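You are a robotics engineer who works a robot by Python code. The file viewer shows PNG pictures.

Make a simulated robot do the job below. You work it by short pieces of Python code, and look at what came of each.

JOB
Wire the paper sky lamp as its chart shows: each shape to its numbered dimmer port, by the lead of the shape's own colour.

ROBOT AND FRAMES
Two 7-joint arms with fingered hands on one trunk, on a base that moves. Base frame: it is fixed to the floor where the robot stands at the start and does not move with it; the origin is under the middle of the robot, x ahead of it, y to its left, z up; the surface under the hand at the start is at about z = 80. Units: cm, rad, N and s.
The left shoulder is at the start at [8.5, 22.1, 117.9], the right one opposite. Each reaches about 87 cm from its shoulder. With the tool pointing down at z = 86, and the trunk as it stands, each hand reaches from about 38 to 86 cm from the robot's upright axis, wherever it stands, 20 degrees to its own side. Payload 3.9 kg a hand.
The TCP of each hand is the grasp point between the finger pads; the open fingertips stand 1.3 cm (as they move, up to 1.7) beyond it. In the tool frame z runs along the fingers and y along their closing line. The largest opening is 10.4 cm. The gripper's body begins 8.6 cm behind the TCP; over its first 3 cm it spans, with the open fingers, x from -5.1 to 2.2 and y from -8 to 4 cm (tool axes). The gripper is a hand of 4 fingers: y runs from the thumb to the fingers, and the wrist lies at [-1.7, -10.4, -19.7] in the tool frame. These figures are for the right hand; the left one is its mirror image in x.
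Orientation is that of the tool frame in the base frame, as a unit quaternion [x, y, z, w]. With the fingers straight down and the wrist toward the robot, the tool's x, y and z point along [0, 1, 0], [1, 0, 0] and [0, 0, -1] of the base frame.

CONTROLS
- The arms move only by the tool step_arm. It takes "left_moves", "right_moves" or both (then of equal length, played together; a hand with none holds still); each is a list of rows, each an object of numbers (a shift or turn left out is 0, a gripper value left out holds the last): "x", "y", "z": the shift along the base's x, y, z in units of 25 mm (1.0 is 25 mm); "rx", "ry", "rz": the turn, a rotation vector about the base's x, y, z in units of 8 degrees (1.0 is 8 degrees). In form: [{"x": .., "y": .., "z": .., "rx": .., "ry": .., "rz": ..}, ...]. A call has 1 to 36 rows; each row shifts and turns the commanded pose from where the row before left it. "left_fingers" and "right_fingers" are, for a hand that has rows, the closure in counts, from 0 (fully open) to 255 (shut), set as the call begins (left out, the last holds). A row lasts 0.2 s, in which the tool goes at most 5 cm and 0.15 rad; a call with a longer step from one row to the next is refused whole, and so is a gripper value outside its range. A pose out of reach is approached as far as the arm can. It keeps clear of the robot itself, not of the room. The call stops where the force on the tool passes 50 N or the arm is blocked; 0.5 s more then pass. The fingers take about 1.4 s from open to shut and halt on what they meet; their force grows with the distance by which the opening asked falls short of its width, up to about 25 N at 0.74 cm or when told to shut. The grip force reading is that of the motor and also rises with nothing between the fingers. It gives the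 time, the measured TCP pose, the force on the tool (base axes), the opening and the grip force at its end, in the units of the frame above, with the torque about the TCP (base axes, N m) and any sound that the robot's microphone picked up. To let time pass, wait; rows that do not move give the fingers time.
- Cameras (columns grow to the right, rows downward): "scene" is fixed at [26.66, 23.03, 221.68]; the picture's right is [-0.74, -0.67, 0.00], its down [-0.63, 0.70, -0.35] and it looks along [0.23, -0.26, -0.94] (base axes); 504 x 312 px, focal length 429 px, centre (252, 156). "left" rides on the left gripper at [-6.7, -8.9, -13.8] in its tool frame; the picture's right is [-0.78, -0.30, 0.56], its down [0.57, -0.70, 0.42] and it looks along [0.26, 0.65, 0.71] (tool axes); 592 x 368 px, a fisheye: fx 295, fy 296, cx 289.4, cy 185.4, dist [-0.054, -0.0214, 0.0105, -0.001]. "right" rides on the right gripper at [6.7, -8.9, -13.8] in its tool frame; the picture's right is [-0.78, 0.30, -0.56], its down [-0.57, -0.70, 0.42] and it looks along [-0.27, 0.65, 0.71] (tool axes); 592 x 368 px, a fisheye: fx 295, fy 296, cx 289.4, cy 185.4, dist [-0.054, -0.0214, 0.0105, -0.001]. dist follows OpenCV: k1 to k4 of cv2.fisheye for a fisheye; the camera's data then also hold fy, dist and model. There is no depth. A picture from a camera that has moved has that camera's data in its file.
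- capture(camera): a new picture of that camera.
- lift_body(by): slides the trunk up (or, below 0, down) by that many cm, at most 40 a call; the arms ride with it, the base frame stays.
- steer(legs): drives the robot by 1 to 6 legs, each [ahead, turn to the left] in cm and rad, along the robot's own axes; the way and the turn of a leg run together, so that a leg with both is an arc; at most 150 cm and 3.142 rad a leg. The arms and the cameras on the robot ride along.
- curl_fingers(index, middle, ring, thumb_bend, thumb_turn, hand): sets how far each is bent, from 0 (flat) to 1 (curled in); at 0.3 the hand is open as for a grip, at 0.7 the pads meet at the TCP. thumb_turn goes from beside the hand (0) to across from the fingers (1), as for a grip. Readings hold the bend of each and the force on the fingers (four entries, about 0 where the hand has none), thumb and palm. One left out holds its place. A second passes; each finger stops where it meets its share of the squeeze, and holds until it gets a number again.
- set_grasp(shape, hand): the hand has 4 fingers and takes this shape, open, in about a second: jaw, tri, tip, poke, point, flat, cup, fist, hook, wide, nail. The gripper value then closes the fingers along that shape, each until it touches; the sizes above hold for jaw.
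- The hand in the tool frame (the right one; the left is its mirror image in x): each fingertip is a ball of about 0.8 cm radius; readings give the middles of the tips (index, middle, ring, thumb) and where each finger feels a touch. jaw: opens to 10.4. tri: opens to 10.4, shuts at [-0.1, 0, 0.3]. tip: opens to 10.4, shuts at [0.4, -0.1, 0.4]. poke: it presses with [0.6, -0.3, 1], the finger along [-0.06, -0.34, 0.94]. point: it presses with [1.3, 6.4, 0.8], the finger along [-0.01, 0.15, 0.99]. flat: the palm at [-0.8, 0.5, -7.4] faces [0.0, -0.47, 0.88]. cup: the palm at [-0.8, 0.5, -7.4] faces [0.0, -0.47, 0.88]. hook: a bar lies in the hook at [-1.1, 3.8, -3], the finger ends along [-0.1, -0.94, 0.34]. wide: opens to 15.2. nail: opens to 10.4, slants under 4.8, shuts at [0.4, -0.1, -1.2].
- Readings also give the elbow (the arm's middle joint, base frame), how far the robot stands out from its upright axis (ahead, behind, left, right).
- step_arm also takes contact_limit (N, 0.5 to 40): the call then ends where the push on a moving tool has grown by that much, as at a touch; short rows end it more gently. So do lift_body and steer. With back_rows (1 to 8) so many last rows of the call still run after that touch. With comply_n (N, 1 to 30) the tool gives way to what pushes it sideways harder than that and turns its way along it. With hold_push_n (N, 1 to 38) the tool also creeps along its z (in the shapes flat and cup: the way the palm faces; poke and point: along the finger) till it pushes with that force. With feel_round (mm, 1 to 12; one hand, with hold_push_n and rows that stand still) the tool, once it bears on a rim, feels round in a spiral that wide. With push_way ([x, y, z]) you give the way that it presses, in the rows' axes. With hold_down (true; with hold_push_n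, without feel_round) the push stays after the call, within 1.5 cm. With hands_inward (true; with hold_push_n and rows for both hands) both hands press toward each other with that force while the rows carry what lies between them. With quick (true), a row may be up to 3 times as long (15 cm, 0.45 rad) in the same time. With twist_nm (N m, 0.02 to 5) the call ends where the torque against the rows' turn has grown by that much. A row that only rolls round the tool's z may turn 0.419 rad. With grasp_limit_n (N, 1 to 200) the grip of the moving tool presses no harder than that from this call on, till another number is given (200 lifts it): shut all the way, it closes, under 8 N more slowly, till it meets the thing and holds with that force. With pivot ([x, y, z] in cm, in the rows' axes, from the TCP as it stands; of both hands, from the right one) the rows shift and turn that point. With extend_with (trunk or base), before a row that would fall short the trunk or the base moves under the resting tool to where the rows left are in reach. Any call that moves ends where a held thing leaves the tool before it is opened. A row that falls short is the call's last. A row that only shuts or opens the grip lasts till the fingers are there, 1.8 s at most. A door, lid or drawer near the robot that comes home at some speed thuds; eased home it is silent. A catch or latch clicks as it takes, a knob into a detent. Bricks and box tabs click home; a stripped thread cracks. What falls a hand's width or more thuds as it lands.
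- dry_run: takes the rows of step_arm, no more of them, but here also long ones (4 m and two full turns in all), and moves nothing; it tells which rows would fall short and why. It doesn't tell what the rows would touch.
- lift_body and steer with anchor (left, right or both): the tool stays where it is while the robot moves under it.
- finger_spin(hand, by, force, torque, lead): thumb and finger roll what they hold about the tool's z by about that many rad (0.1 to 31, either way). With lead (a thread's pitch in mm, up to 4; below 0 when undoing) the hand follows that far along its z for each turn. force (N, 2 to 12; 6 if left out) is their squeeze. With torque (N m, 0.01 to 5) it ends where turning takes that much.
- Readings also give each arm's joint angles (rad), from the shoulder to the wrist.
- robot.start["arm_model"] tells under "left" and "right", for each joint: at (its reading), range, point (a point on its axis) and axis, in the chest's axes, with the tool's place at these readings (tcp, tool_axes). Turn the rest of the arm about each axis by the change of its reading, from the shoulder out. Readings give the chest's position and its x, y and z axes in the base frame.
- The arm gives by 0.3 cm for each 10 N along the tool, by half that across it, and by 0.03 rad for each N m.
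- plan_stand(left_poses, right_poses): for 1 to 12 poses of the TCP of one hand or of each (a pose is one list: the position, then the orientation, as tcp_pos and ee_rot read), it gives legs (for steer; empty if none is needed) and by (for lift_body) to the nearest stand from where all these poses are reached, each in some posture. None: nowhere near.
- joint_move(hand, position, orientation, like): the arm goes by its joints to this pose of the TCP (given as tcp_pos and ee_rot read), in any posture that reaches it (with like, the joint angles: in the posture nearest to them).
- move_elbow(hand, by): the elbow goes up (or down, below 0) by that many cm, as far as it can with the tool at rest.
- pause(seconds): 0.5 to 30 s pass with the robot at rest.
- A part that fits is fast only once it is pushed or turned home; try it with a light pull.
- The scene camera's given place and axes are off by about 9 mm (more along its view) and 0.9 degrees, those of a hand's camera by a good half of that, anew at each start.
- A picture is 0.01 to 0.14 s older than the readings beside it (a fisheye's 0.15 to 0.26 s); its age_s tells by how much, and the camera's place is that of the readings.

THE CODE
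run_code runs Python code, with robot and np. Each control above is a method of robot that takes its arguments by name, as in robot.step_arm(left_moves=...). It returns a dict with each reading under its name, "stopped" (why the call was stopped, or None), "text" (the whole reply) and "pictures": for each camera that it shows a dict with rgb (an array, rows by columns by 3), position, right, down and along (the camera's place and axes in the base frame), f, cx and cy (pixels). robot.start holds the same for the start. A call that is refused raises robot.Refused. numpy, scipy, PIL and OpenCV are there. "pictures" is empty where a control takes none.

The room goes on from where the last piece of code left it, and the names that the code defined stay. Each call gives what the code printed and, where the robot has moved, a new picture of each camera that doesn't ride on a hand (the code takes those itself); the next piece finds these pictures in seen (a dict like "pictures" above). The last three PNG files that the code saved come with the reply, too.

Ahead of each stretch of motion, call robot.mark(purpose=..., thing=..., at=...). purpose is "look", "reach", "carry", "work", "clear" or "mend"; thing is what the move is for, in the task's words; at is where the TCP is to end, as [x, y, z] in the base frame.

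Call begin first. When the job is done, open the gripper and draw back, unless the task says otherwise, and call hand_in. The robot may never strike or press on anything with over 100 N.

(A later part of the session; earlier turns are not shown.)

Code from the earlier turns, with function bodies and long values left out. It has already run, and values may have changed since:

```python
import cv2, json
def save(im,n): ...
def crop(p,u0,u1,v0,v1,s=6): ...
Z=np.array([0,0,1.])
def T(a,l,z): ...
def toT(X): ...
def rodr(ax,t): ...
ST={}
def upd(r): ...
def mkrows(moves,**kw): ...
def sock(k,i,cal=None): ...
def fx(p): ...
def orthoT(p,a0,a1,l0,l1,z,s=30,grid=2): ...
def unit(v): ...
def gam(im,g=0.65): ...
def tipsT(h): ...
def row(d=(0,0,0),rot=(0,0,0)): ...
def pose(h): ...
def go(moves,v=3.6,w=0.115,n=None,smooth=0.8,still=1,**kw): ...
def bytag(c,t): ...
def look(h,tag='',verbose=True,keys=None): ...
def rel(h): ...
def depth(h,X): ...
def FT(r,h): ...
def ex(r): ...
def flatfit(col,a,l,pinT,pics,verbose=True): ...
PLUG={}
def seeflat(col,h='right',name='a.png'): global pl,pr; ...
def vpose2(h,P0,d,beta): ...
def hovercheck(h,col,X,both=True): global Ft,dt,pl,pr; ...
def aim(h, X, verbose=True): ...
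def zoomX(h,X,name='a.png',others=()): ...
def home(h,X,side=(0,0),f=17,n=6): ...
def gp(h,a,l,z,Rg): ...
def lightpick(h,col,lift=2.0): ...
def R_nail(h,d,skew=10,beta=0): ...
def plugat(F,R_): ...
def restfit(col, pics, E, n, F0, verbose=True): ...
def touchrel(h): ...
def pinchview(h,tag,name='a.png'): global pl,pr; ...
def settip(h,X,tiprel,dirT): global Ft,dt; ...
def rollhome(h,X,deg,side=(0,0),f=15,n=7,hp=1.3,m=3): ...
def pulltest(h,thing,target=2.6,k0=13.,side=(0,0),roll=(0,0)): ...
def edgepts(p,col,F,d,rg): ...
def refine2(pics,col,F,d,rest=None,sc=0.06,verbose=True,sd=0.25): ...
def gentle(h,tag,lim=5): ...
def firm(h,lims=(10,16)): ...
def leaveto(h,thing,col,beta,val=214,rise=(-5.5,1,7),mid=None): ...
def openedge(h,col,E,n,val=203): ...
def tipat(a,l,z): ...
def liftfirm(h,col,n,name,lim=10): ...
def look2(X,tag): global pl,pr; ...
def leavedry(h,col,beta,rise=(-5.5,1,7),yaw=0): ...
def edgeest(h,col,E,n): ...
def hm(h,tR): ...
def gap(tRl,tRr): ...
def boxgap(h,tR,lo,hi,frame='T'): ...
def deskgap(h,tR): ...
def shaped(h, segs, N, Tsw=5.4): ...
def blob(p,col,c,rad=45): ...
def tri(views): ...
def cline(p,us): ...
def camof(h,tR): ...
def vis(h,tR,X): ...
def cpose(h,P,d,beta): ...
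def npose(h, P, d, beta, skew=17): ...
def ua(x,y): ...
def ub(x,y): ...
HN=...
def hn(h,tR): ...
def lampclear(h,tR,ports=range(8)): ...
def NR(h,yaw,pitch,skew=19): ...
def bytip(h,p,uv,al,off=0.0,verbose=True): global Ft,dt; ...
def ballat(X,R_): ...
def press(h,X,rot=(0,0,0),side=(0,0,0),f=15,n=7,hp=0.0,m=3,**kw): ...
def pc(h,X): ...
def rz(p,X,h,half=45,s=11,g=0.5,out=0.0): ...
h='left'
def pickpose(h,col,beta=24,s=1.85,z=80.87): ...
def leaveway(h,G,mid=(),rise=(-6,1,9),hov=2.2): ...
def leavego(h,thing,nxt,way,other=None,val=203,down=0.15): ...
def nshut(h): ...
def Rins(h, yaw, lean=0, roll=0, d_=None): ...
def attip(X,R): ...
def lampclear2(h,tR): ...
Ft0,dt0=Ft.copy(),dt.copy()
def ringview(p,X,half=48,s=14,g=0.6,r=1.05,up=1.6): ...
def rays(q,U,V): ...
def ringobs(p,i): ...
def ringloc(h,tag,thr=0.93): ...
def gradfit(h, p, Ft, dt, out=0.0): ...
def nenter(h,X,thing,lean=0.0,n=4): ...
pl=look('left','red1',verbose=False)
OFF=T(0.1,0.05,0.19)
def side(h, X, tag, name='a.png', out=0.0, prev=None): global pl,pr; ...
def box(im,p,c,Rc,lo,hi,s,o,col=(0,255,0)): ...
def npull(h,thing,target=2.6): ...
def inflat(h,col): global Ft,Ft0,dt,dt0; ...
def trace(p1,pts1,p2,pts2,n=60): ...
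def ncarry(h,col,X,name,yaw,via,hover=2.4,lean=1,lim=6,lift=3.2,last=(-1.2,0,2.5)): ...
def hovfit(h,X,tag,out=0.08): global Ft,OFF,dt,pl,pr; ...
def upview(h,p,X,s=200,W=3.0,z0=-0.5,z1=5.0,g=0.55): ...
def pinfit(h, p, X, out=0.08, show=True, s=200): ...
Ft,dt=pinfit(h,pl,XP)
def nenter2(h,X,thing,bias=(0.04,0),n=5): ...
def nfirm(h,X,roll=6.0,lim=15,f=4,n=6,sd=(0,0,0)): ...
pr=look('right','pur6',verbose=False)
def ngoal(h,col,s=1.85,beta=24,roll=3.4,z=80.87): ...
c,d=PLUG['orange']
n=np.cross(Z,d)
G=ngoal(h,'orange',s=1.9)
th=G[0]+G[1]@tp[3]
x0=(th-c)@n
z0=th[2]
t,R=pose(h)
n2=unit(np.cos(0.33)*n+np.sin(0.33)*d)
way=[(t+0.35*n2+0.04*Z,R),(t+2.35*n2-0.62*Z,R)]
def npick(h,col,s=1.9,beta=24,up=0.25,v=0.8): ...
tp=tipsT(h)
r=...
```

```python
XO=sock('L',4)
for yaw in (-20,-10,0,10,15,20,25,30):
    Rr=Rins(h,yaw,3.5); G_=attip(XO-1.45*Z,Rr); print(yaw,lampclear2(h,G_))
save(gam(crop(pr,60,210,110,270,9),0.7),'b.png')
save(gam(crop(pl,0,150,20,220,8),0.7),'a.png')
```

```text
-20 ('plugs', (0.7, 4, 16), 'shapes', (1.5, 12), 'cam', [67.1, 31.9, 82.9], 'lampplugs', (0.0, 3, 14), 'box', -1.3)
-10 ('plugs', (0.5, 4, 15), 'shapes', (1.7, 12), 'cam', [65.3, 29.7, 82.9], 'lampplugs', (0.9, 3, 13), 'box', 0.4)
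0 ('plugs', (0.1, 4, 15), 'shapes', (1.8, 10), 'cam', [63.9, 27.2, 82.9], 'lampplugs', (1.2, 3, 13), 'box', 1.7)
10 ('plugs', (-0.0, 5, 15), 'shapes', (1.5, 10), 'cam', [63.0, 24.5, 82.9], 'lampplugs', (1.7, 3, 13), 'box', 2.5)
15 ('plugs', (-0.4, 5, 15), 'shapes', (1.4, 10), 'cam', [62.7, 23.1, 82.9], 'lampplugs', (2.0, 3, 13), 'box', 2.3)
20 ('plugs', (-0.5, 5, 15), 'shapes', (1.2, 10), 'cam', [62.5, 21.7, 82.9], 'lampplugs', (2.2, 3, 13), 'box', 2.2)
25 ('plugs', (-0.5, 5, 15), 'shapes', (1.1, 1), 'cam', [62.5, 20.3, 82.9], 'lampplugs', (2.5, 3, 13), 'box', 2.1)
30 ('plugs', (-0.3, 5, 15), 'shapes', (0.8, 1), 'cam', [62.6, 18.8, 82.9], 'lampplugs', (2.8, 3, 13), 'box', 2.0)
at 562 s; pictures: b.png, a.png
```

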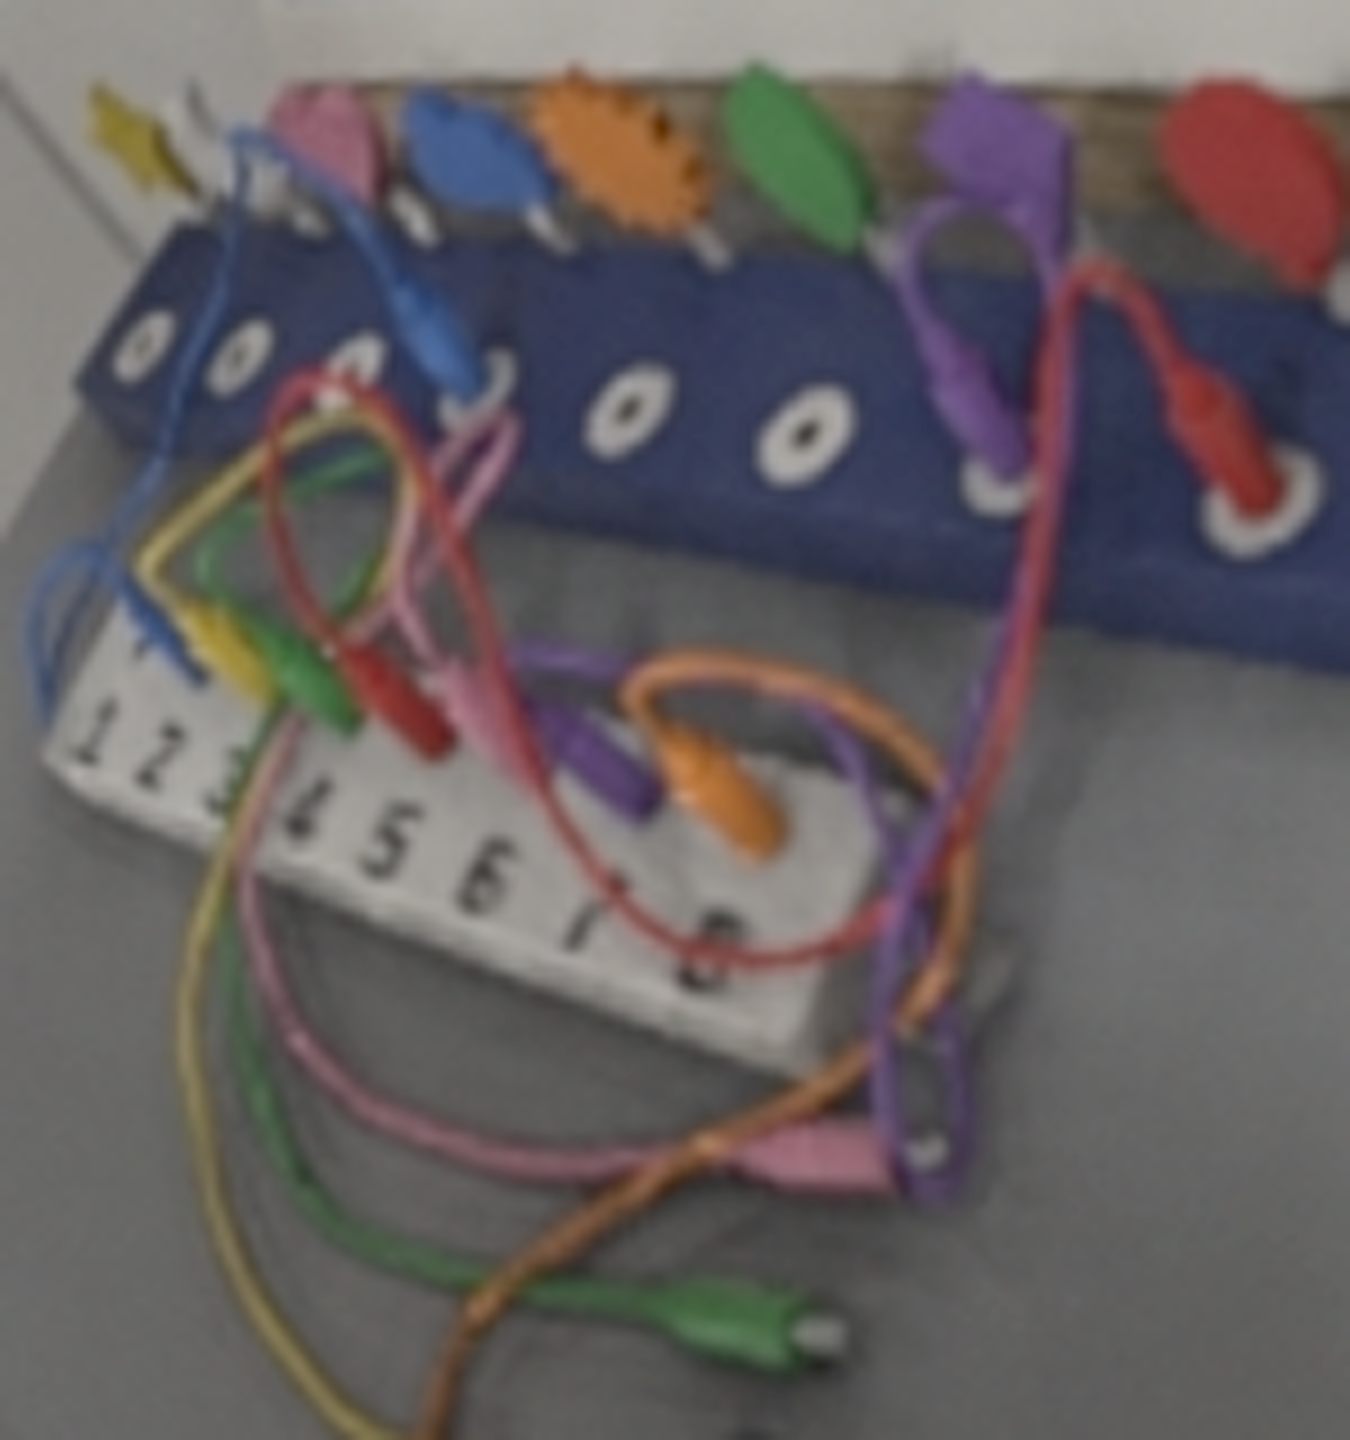

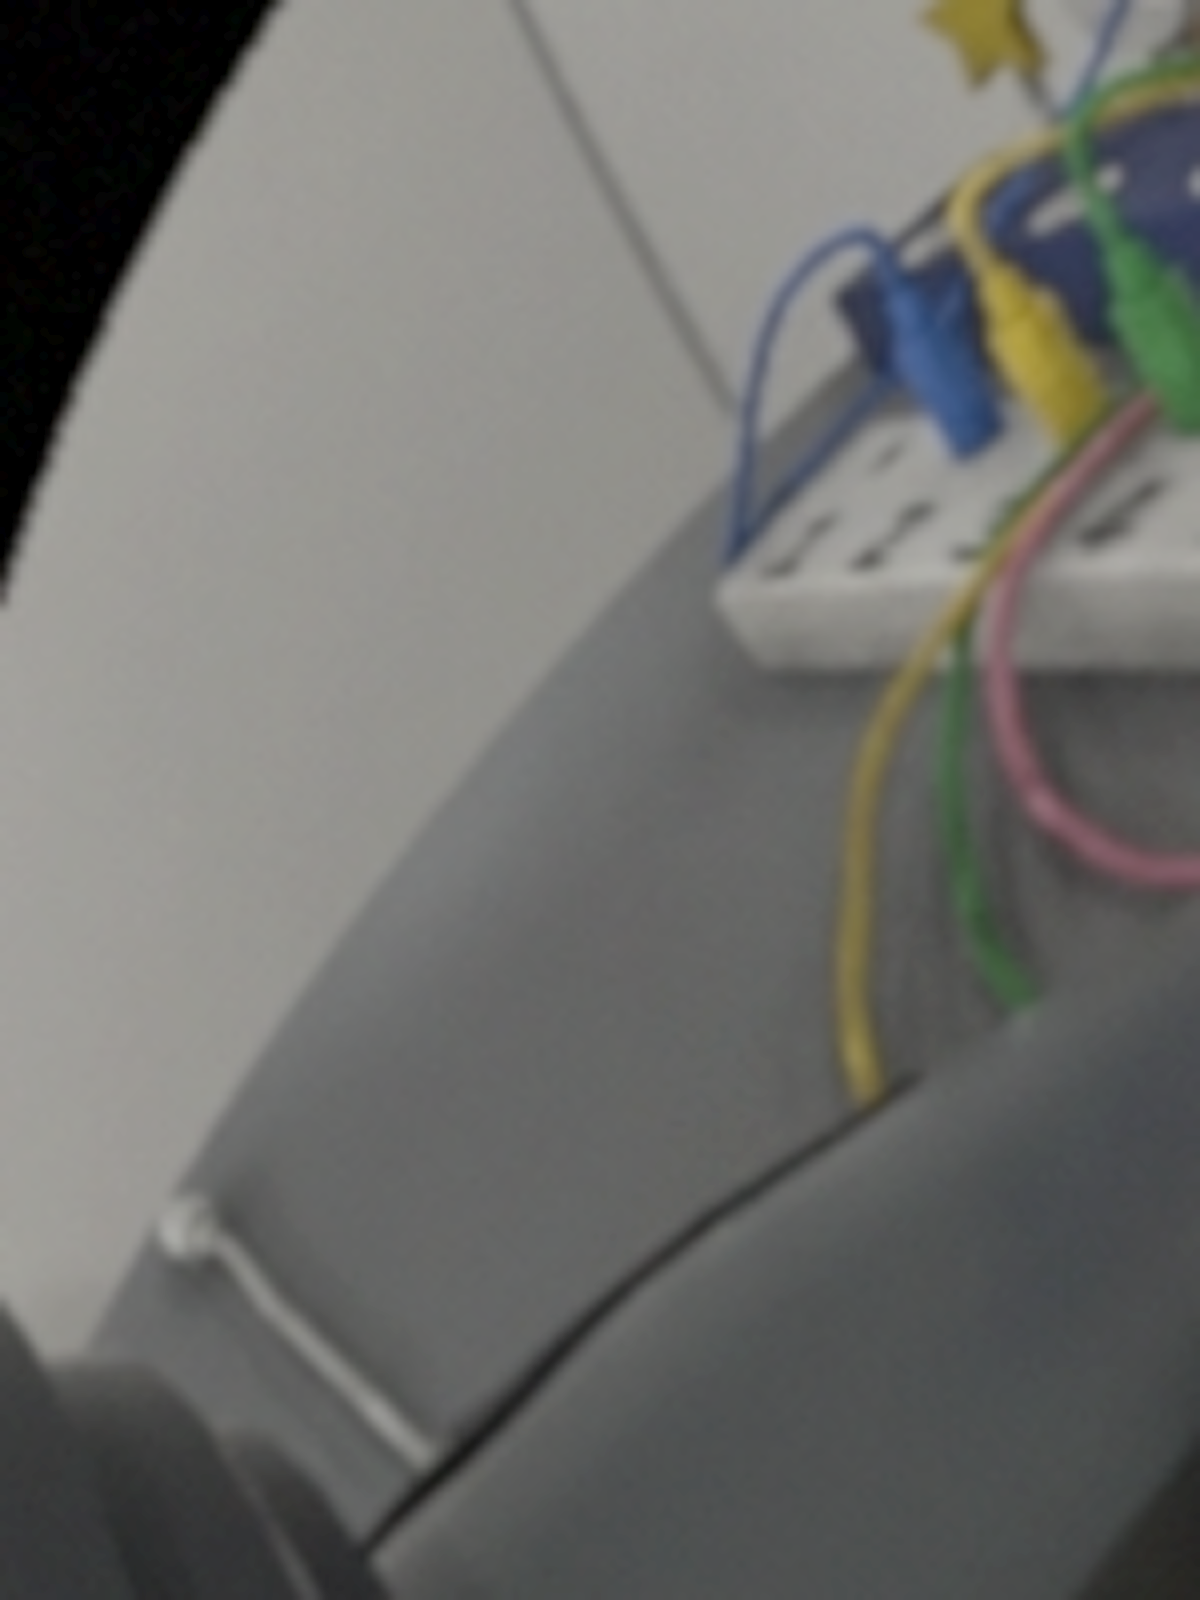

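```python
def hovfit(h,X,tag,out=0.08):
    global pl,pr,Ft,dt,OFF
    p=ringloc(h,tag); OFF=pose(h)[0]-np.array(ST[h+'_tcp_pos'])
    if h=='left': pl=p; pr=look('right',tag,verbose=False)
    else: pr=p; pl=look('left',tag,verbose=False)
    Ft,dt=pinfit(h,p,X,out=out); print('tip',depth(h,X),'dir',toT(pose(h)[1]@dt).round(3)); rel(h)
    save(np.concatenate([cv2.resize(gam(x['rgb']),None,fx=1.65,fy=1.65,interpolation=cv2.INTER_CUBIC) for x in (pl,pr)],1),'b.png')
r=ncarry(h,'orange',XO,'sun',3,[(T(61,7.5,93),0.35),(T(70,15,97.5),0.75),(T(77,19.6,95.5),0.97)],lean=5.5,lim=7,last=(-0.5,-0.2,2.5))
hovfit(h,XO,'orah')
```

```text
[56.9  2.7 84.2] low 84.7 cam [50.4 -3.3 99.6]
[61.   7.5 93. ] low 92.9 cam [ 47.8   0.4 102.5]
[70.  15.  97.5] low 96.6 cam [52.4 14.4 99.2]
[77.  19.6 95.5] low 92.7 cam [60.  24.7 94.7]
[79.8 20.3 90.8] low 87.8 cam [63.1 26.2 89.8]
[80.3 20.5 88.3] low 85.3 cam [63.6 26.4 87.3]
24
('F', [-0.5, -0.1, -0.3], 'mean', [0.8, -0.4, -0.2]) [3.5, 0.0, 0.0, 0.0, 3.2, 0.0] [[-0.73, 0.78, -1.15], [1.03, -0.29, -5.42], [2.98, -0.67, -6.05], [-0.12, -1.43, -1.36]] [[-0.47, 0.29, -0.77], None, None, [-0.19, -0.7, -0.89]] ['stops so far: 1']
ring 3 [-0.69  1.  ] 0.355
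ring 4 [-1.81 -3.31] 0.842
ring 5 [-1.88 -3.  ] 0.979
ring 6 [-1.31 -3.5 ] 0.648
ring 7 [-1.38  0.94] 0.301
res [[0.03, 0.04]]
true - reading [0.11 0.09 0.1 ]
pinfit [0.05  0.025 0.03 ]
tip [0.12 0.12 2.25] dir [-0.114 -0.035 -0.993]
pinch behind front 1.94, axis offset along closing 0.05, outward 0.24, angle to closing 3.5, alpha 67.2
at 568 s; pictures: scene, a.png, b.png
```

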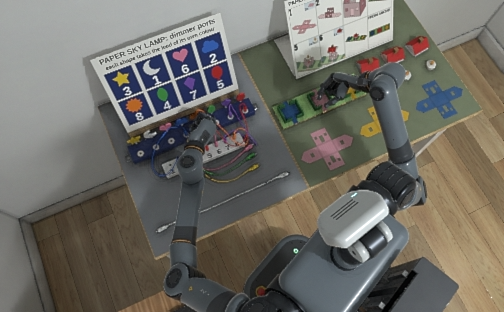

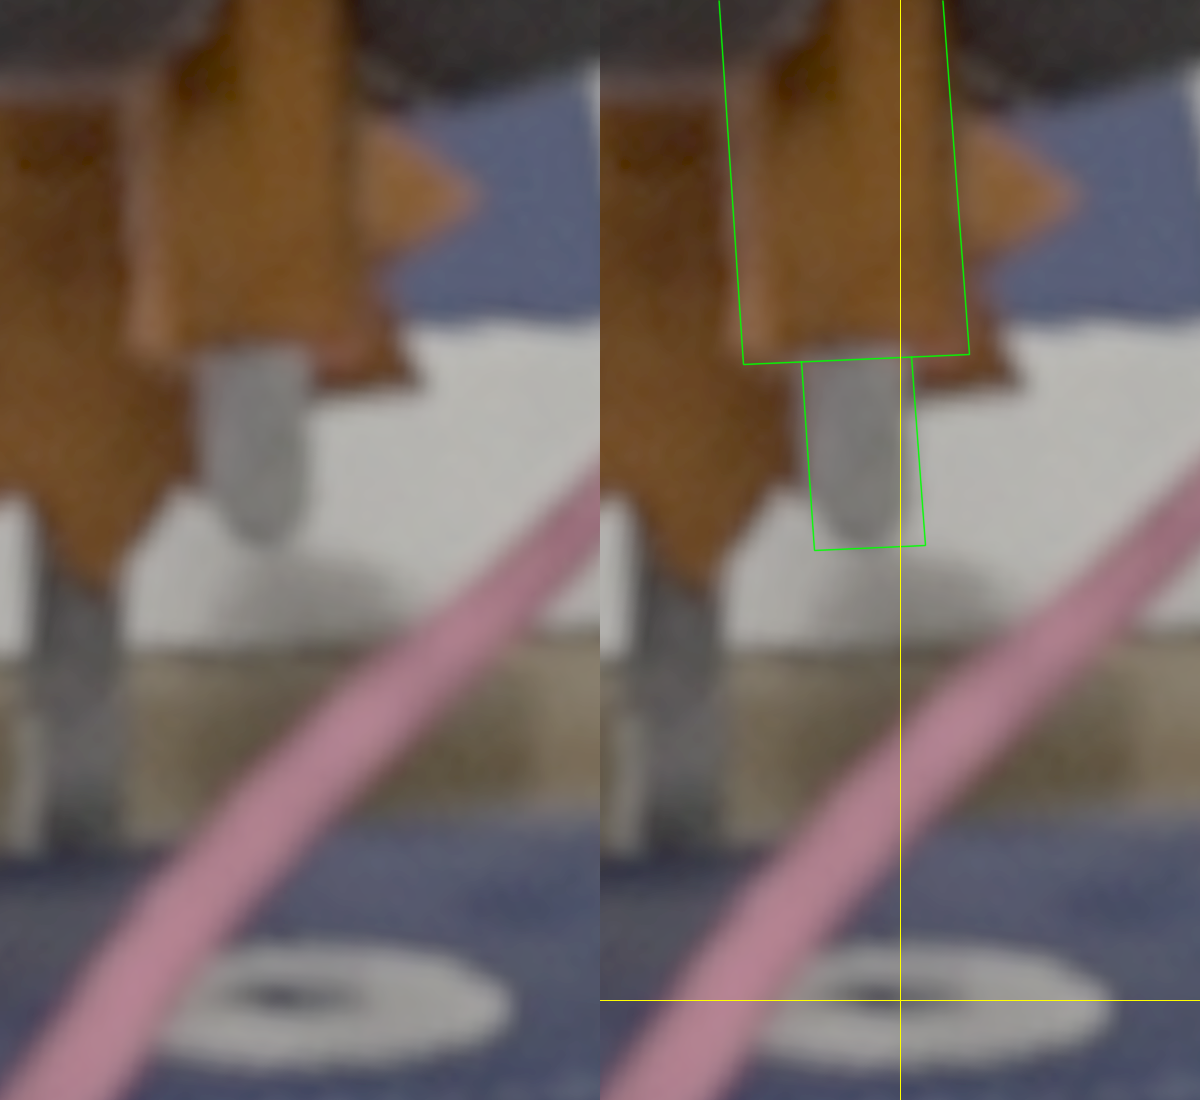

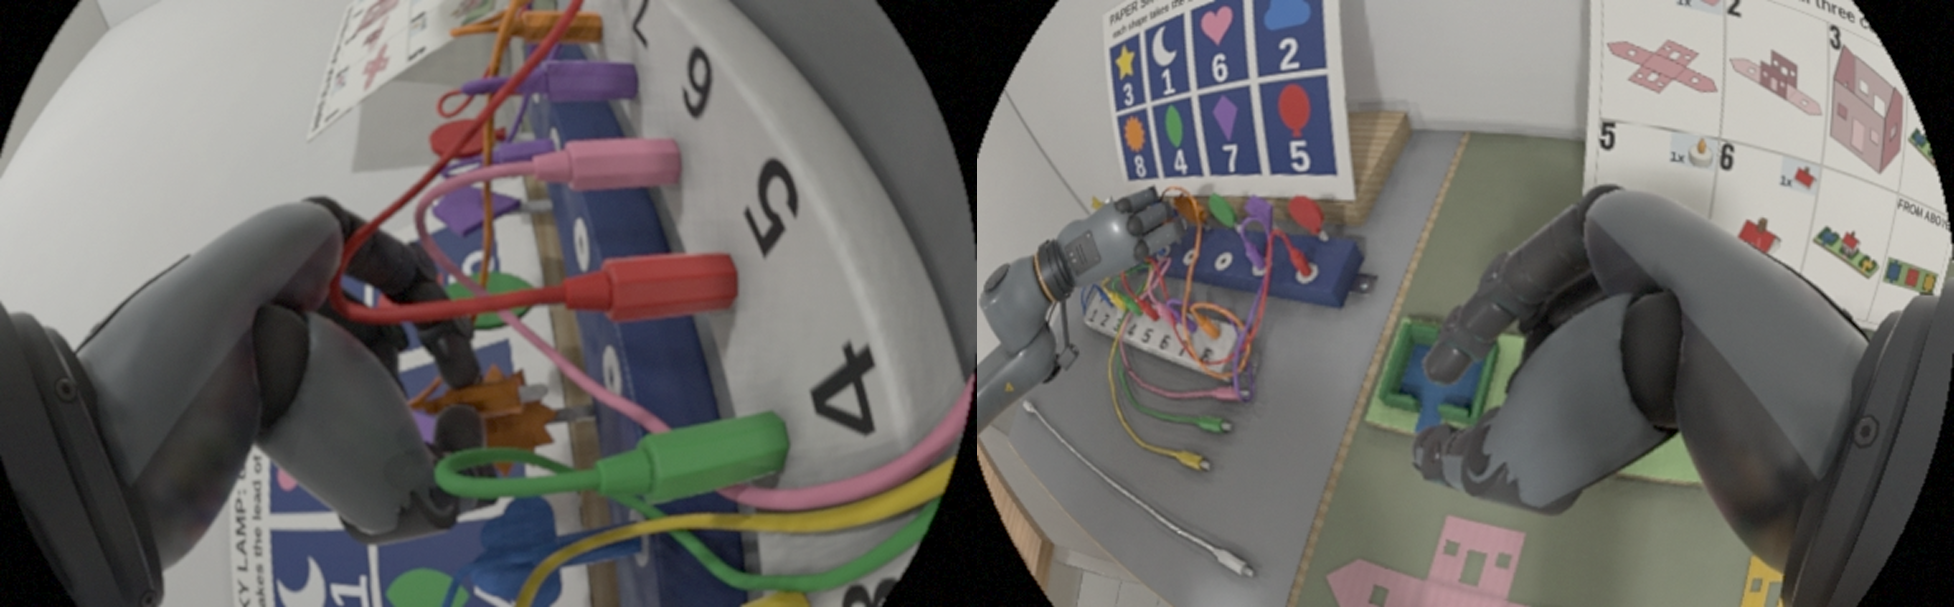

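```python
def setfit(h,X,x,out=0.08):
    global Ft,dt
    p=pl if h=='left' else pr; t,R=pose(h); v=unit((X-fx(p)['position'])*[1,1,0]); rt=np.cross(v,Z)
    tp=np.array(ST[h+'_fingertips']); e=unit(tp[0]-tp[3]); f=unit(np.cross(dt0,e)); f=f*np.sign(f[2]); b1=unit(np.cross(dt0,R.T@v)); b1=b1*np.sign((R@b1)@rt)
    Ft,dt=Ft0+out*f+x[0]*dt0+x[1]*b1,unit(dt0+x[2]*b1); print('tip',depth(h,X),'dir',toT(R@dt).round(3))
def nenter2(h,X,thing,bias=(0.04,0),n=5,k=1.5):
    t,R=pose(h); d=R@dt; G=attip(X+0.2*Z+T(*bias,0),R); back=d*[1,1,0]/-d[2]*2.45; back=back*min(k,1+0.13/max(np.linalg.norm(back),1e-3))
    robot.mark(purpose='work',thing=thing,at=(G[0]-1.1*Z+back).round(1).tolist())
    a=mkrows({h:[(G[0]+0.5*Z,G[1]),G]},v=0.45,w=0.06,smooth=0.5)[h+'_moves']
    r=upd(robot.step_arm(**{h+'_moves':a+[row(T(0,0,-0.15))]*n+[row(back/2-0.03*Z)]*2+[row()]},contact_limit=2.5,back_rows=3))
    print('enter',depth(h,X)+toT(OFF).round(2),'back',toT(back).round(2),FT(r,h),r[h+'_finger forces'],r[h+'_fingertips'][0],r[h+'_fingertips'][3],ex(r)); return r
setfit(h,XO,(0.05,0.005,0.0))
r=nenter2(h,XO,'orange lead plug into the sun socket')
v,rt=side(h,XO,'ora1')
```

```text
tip [0.14 0.16 2.25] dir [-0.104 -0.007 -0.995]
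enter [-0.11 -0.1  -0.32] back [-0.38 -0.03  0.  ] ('F', [0.6, -0.6, 2.2], 'mean', None) [7.2, 0.0, 0.0, 0.0, 6.3, 0.0] [-0.73, 0.78, -1.15] [0.16, -1.2, -1.3] ['a touch in row 13; it went on from row 14', 'stops so far: 1']
view [ 0.95 -0.32  0.  ] right [-0.32 -0.95  0.  ] cam z 84.73 pc [ 0.07 -0.1   2.71] tips [-0.73, 0.78, -1.15] [0.16, -1.2, -1.3]
at 572 s; pictures: scene, a.png
```

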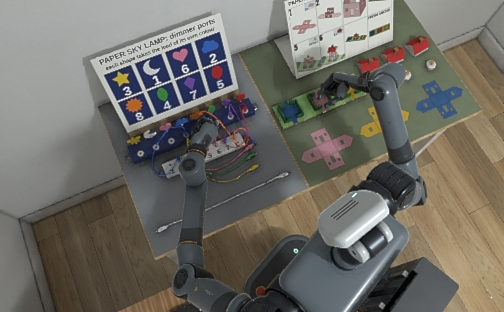

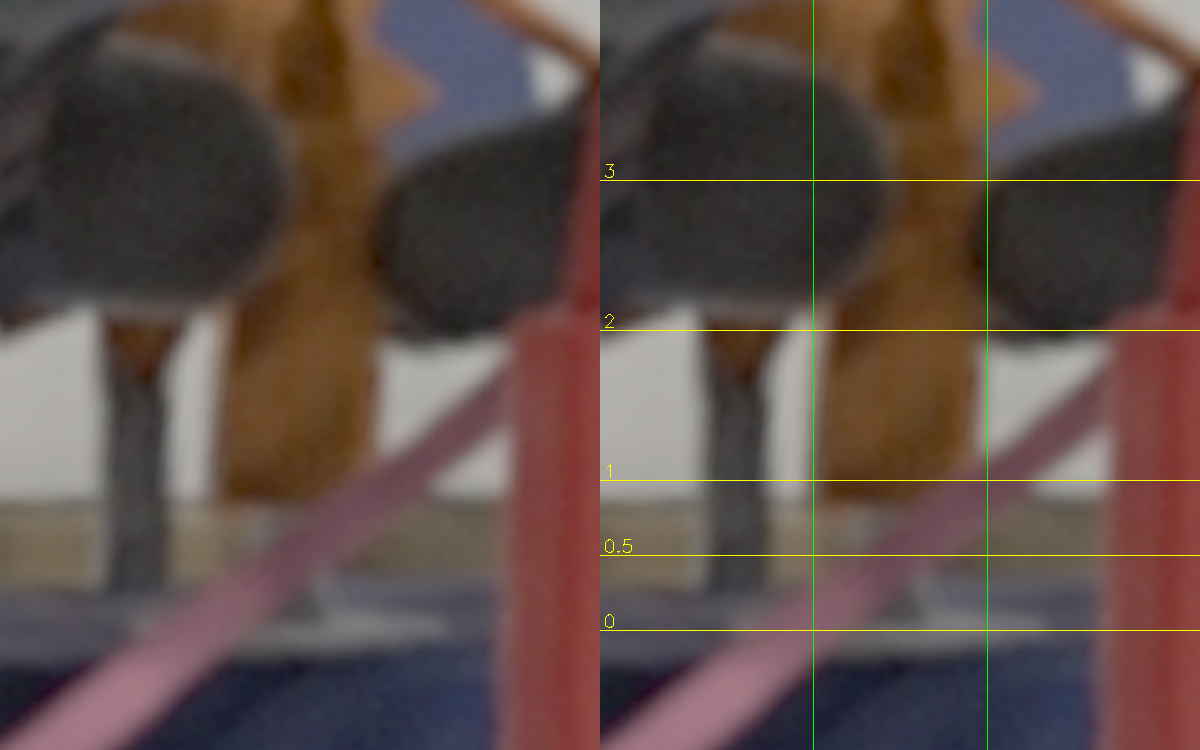

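```python
r=nfirm(h,XO,roll=3.0,sd=-0.24*v,n=5)
v,rt=side(h,XO,'ora2')
```

```text
press [-0.28 -0.22 -0.56] F(T) [ 1.6 -2.2  3.3] [ 2.5 -2.2  3.1] [15.4, 0.1, 0.0, 0.0, 13.0, 0.0] []
view [ 0.95 -0.33  0.  ] right [-0.33 -0.95  0.  ] cam z 84.20 pc [0.   0.1  2.53] tips [-0.78, 0.63, -1.11] [0.22, -1.21, -1.27]
at 574 s; pictures: scene, a.png
```

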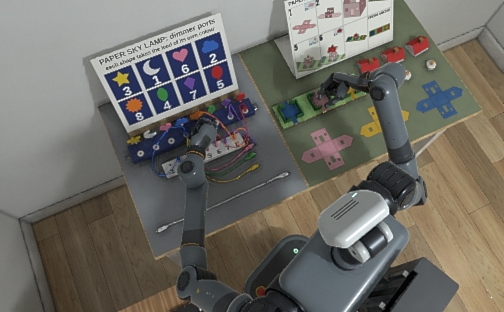

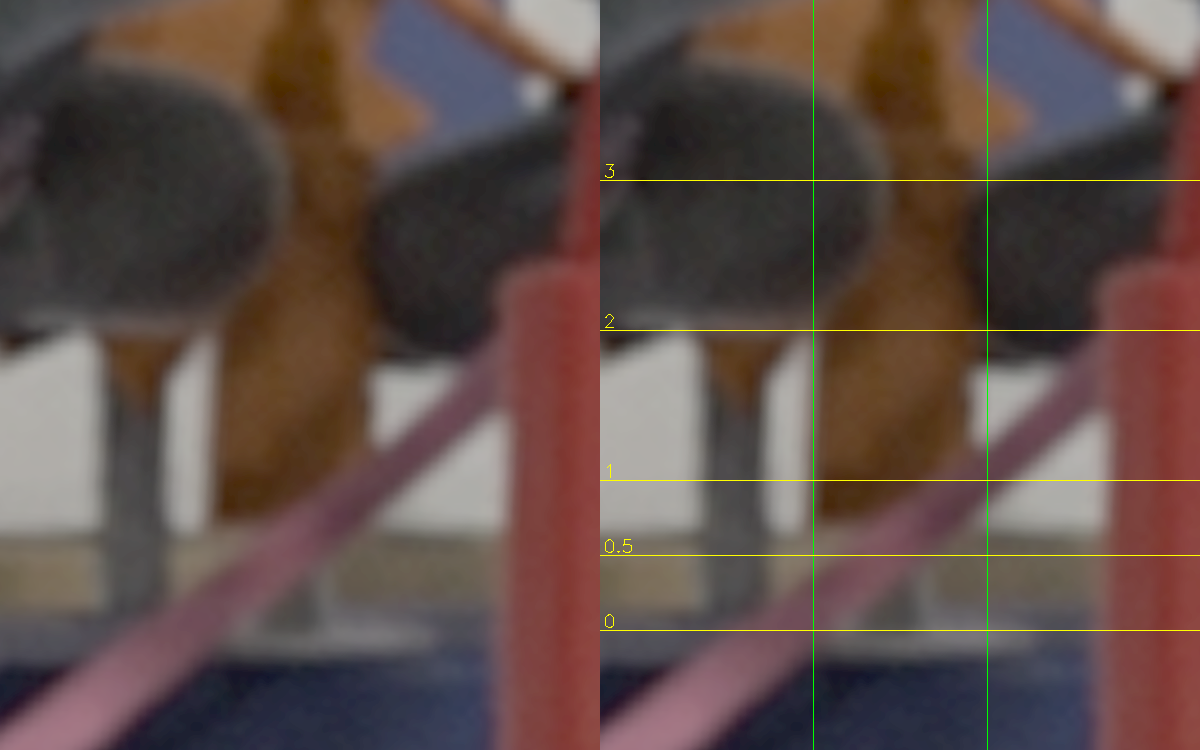

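```python
r=press(h,XO,rot=np.cross(Z,rt)*-3.5+np.cross(Z,v)*-2.0,side=-0.08*v,f=13,hp=-0.2,n=12,m=4)
print(toT(np.array(ST['left_wrist_torque'])).round(2))
v,rt=side(h,XO,'ora3')
```

```text
press [-0.5  -0.25 -0.96] F(T) [ 1.6 -1.4 11.5] [ 1.7 -1.4 11.9] [14.5, 0.1, 0.0, 0.0, 13.6, 0.1] []
[0.05 0.26 0.06]
view [ 0.95 -0.33  0.  ] right [-0.33 -0.95  0.  ] cam z 83.25 pc [-0.24  0.28  2.23] tips [-0.78, 0.63, -1.11] [0.4, -1.11, -1.38]
at 577 s; pictures: scene, a.png
```

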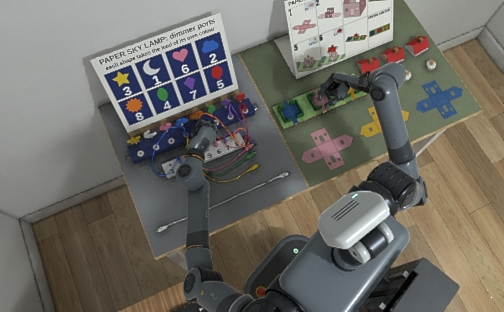

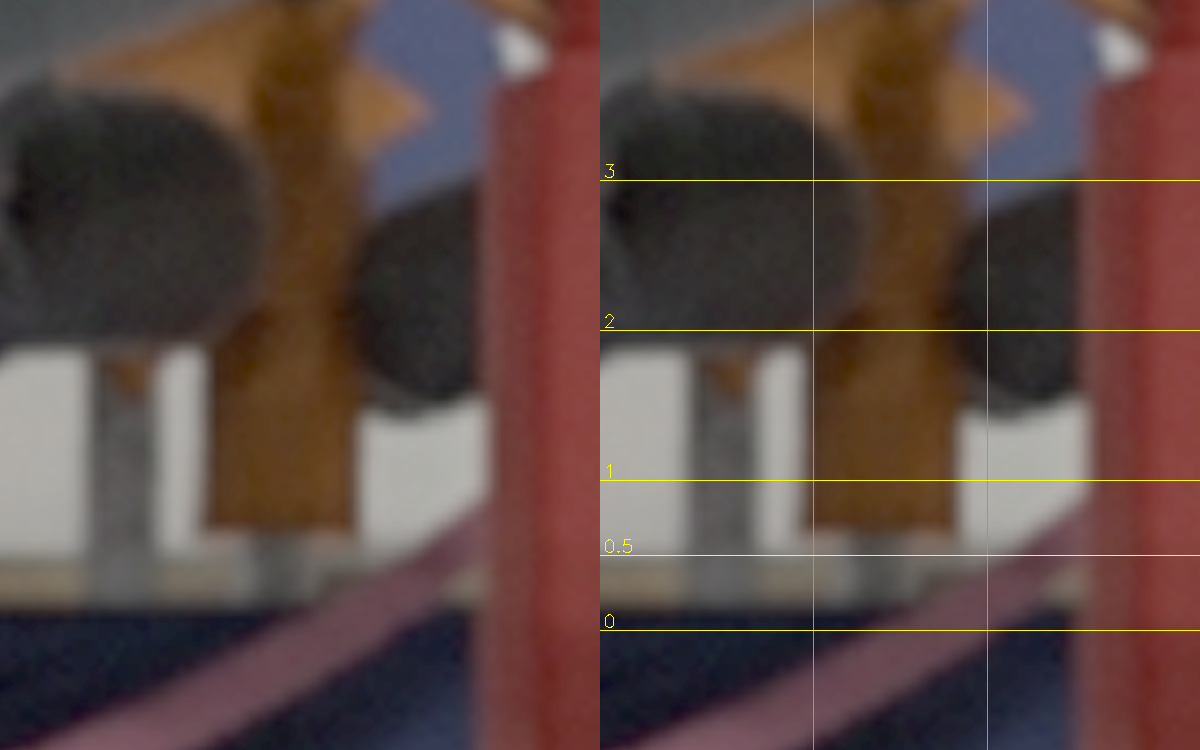

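```python
r=press(h,XO,rot=np.cross(Z,rt)*-1.0,side=0.15*v,f=14,hp=-0.3,n=9,m=4)
print(toT(np.array(ST['left_wrist_torque'])).round(2))
v,rt=side(h,XO,'ora4')
```

```text
press [-0.43 -0.29 -1.49] F(T) [-0.6 -0.6 12.9] [-1.1 -1.  14.5] [15.1, 0.0, 0.0, 0.0, 14.0, 0.1] ['heard: snap']
[0.02 0.33 0.04]
view [ 0.94 -0.33  0.  ] right [-0.33 -0.94  0.  ] cam z 82.72 pc [-0.15  0.29  1.69] tips [-0.78, 0.63, -1.11] [0.4, -1.11, -1.38]
at 579 s; pictures: scene, a.png
```

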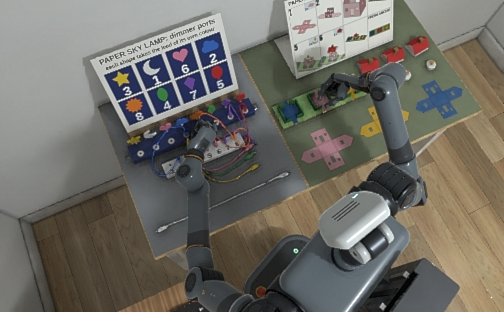

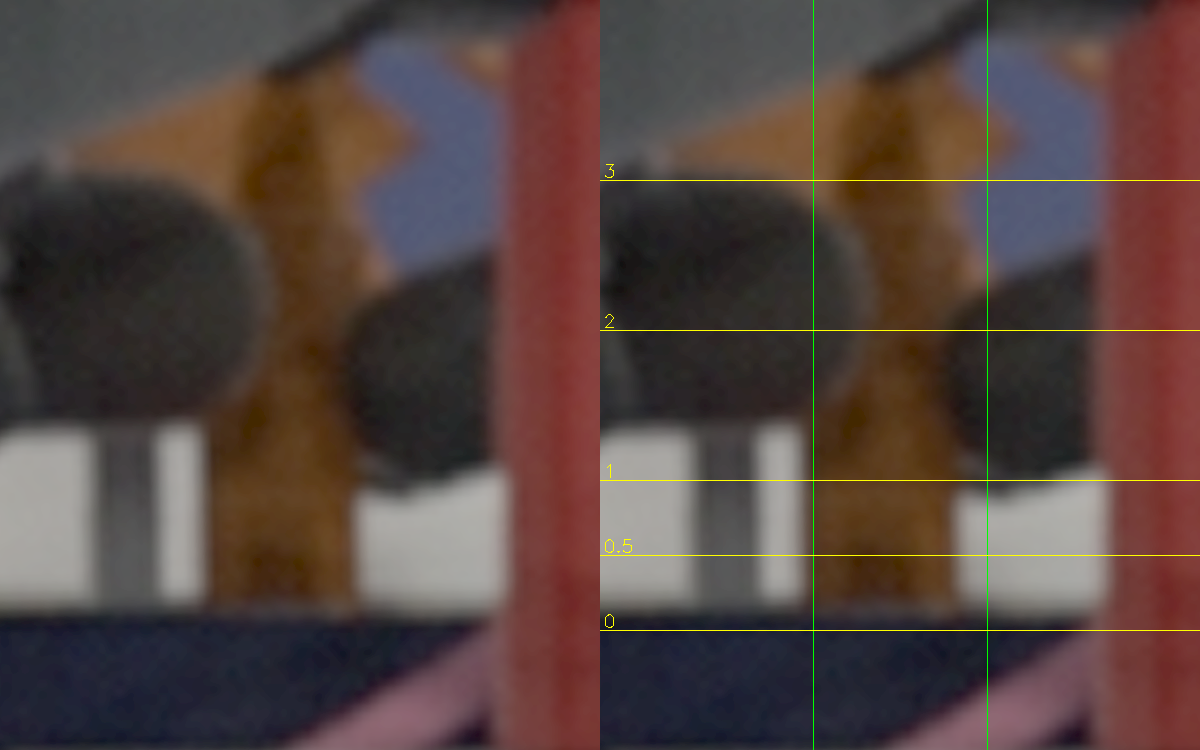

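```python
def npull(h,thing,target=2.6):
    t,R=pose(h); robot.mark(purpose='work',thing=thing+' (light pull)',at=(t+T(0,0,0.4)).round(1).tolist())
    tot=0; m=ST.get(h+'_mean force'); F=0.5*(ST[h+'_wrist_force'][2]+(m[2] if m else ST[h+'_wrist_force'][2])); sd=np.zeros(2)
    for it in range(3):
        d=(max(F,1)+1.0)/15.8 if it==0 else np.clip((F+target)/17.,0.07,0.3)
        n=3 if d>0.4 else (2 if d>0.15 else 1)
        r=upd(robot.step_arm(**{h+'_moves':[row(T(*(sd/n),d/n))]*n+[row()]*3})); tot+=d
        m=toT(np.array(r[h+'_mean force'])); F=m[2]; sd=np.clip(m[:2]/30,-0.08,0.08)*(abs(m[:2])>0.9)
        print('up %.2f'%tot,m.round(1),'now',toT(np.array(r[h+'_wrist_force'])).round(1),'z',r[h+'_tcp_pos'][2],[e for e in ex(r) if 'stops so far' not in e])
        if F<-target+0.9: break
    return F
F=npull(h,'orange lead plug in the sun socket')
v,rt=side(h,XO,'ora5')
LAMPP=[3,4,6,7]
pr=look('right','ora5',verbose=False); print(len(pr['ob']))
if len(pr['ob'])<3: pr['ext']=bytag('right','purplef')['ext']
PLUG['green']=flatfit('green',62.9,8.9,(0.15,-1),[pr]); PLUG['yellow']=flatfit('yellow',58.9,9.4,(0.12,-1),[pr]); PLUG['pink']=flatfit('pink',66.2,8.2,(0.22,-1),[pr]); PLUG['white']=flatfit('white',51.7,1.5,(0,-1),[pr])
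def plot(p,Gs,name='b.png',a0=48,a1=76,l0=-4,l1=32,s=40):
    b=orthoT(p,a0,a1,l0,l1,80.6,s=s)
    for G in Gs:
        P=hn(h,G)
        for i in (0,1,2,6,9,10,12,13): cv2.circle(b,(int((l1-P[i,1])*s),int((a1-P[i,0])*s)),int(HN[i,3]*s),(255,255,255),1)
    save(gam(b,0.7),name)
plot(pr,[pickpose(h,'green',s=1.9)])
save(cv2.resize(gam(pl['rgb']),None,fx=2.5,fy=2.5,interpolation=cv2.INTER_CUBIC),'l.png')
```

```text
up 0.93 [-1.8 -1.9 -0.2] now [-2.  -1.6 -1.3] z 84.46 []
up 1.07 [-1.7 -1.  -3.6] now [-1.6 -1.2 -4.5] z 84.46 []
view [ 0.94 -0.33  0.  ] right [-0.33 -0.94  0.  ] cam z 82.71 pc [-0.13  0.34  1.61] tips [-0.78, 0.63, -1.11] [0.18, -1.08, -1.24]
0
green centre [63.21  9.03 80.68] dir [ 0.216 -0.976  0.   ] cost -10.2
yellow centre [58.75  9.71 80.68] dir [ 0.128 -0.992  0.   ] cost -14.5
pink centre [65.97  8.94 80.68] dir [ 0.376 -0.927  0.   ] cost -14.2
white centre [52.01  1.48 80.68] dir [-0.053 -0.999  0.   ] cost -16.1
at 582 s; pictures: scene, a.png, b.png, l.png
```

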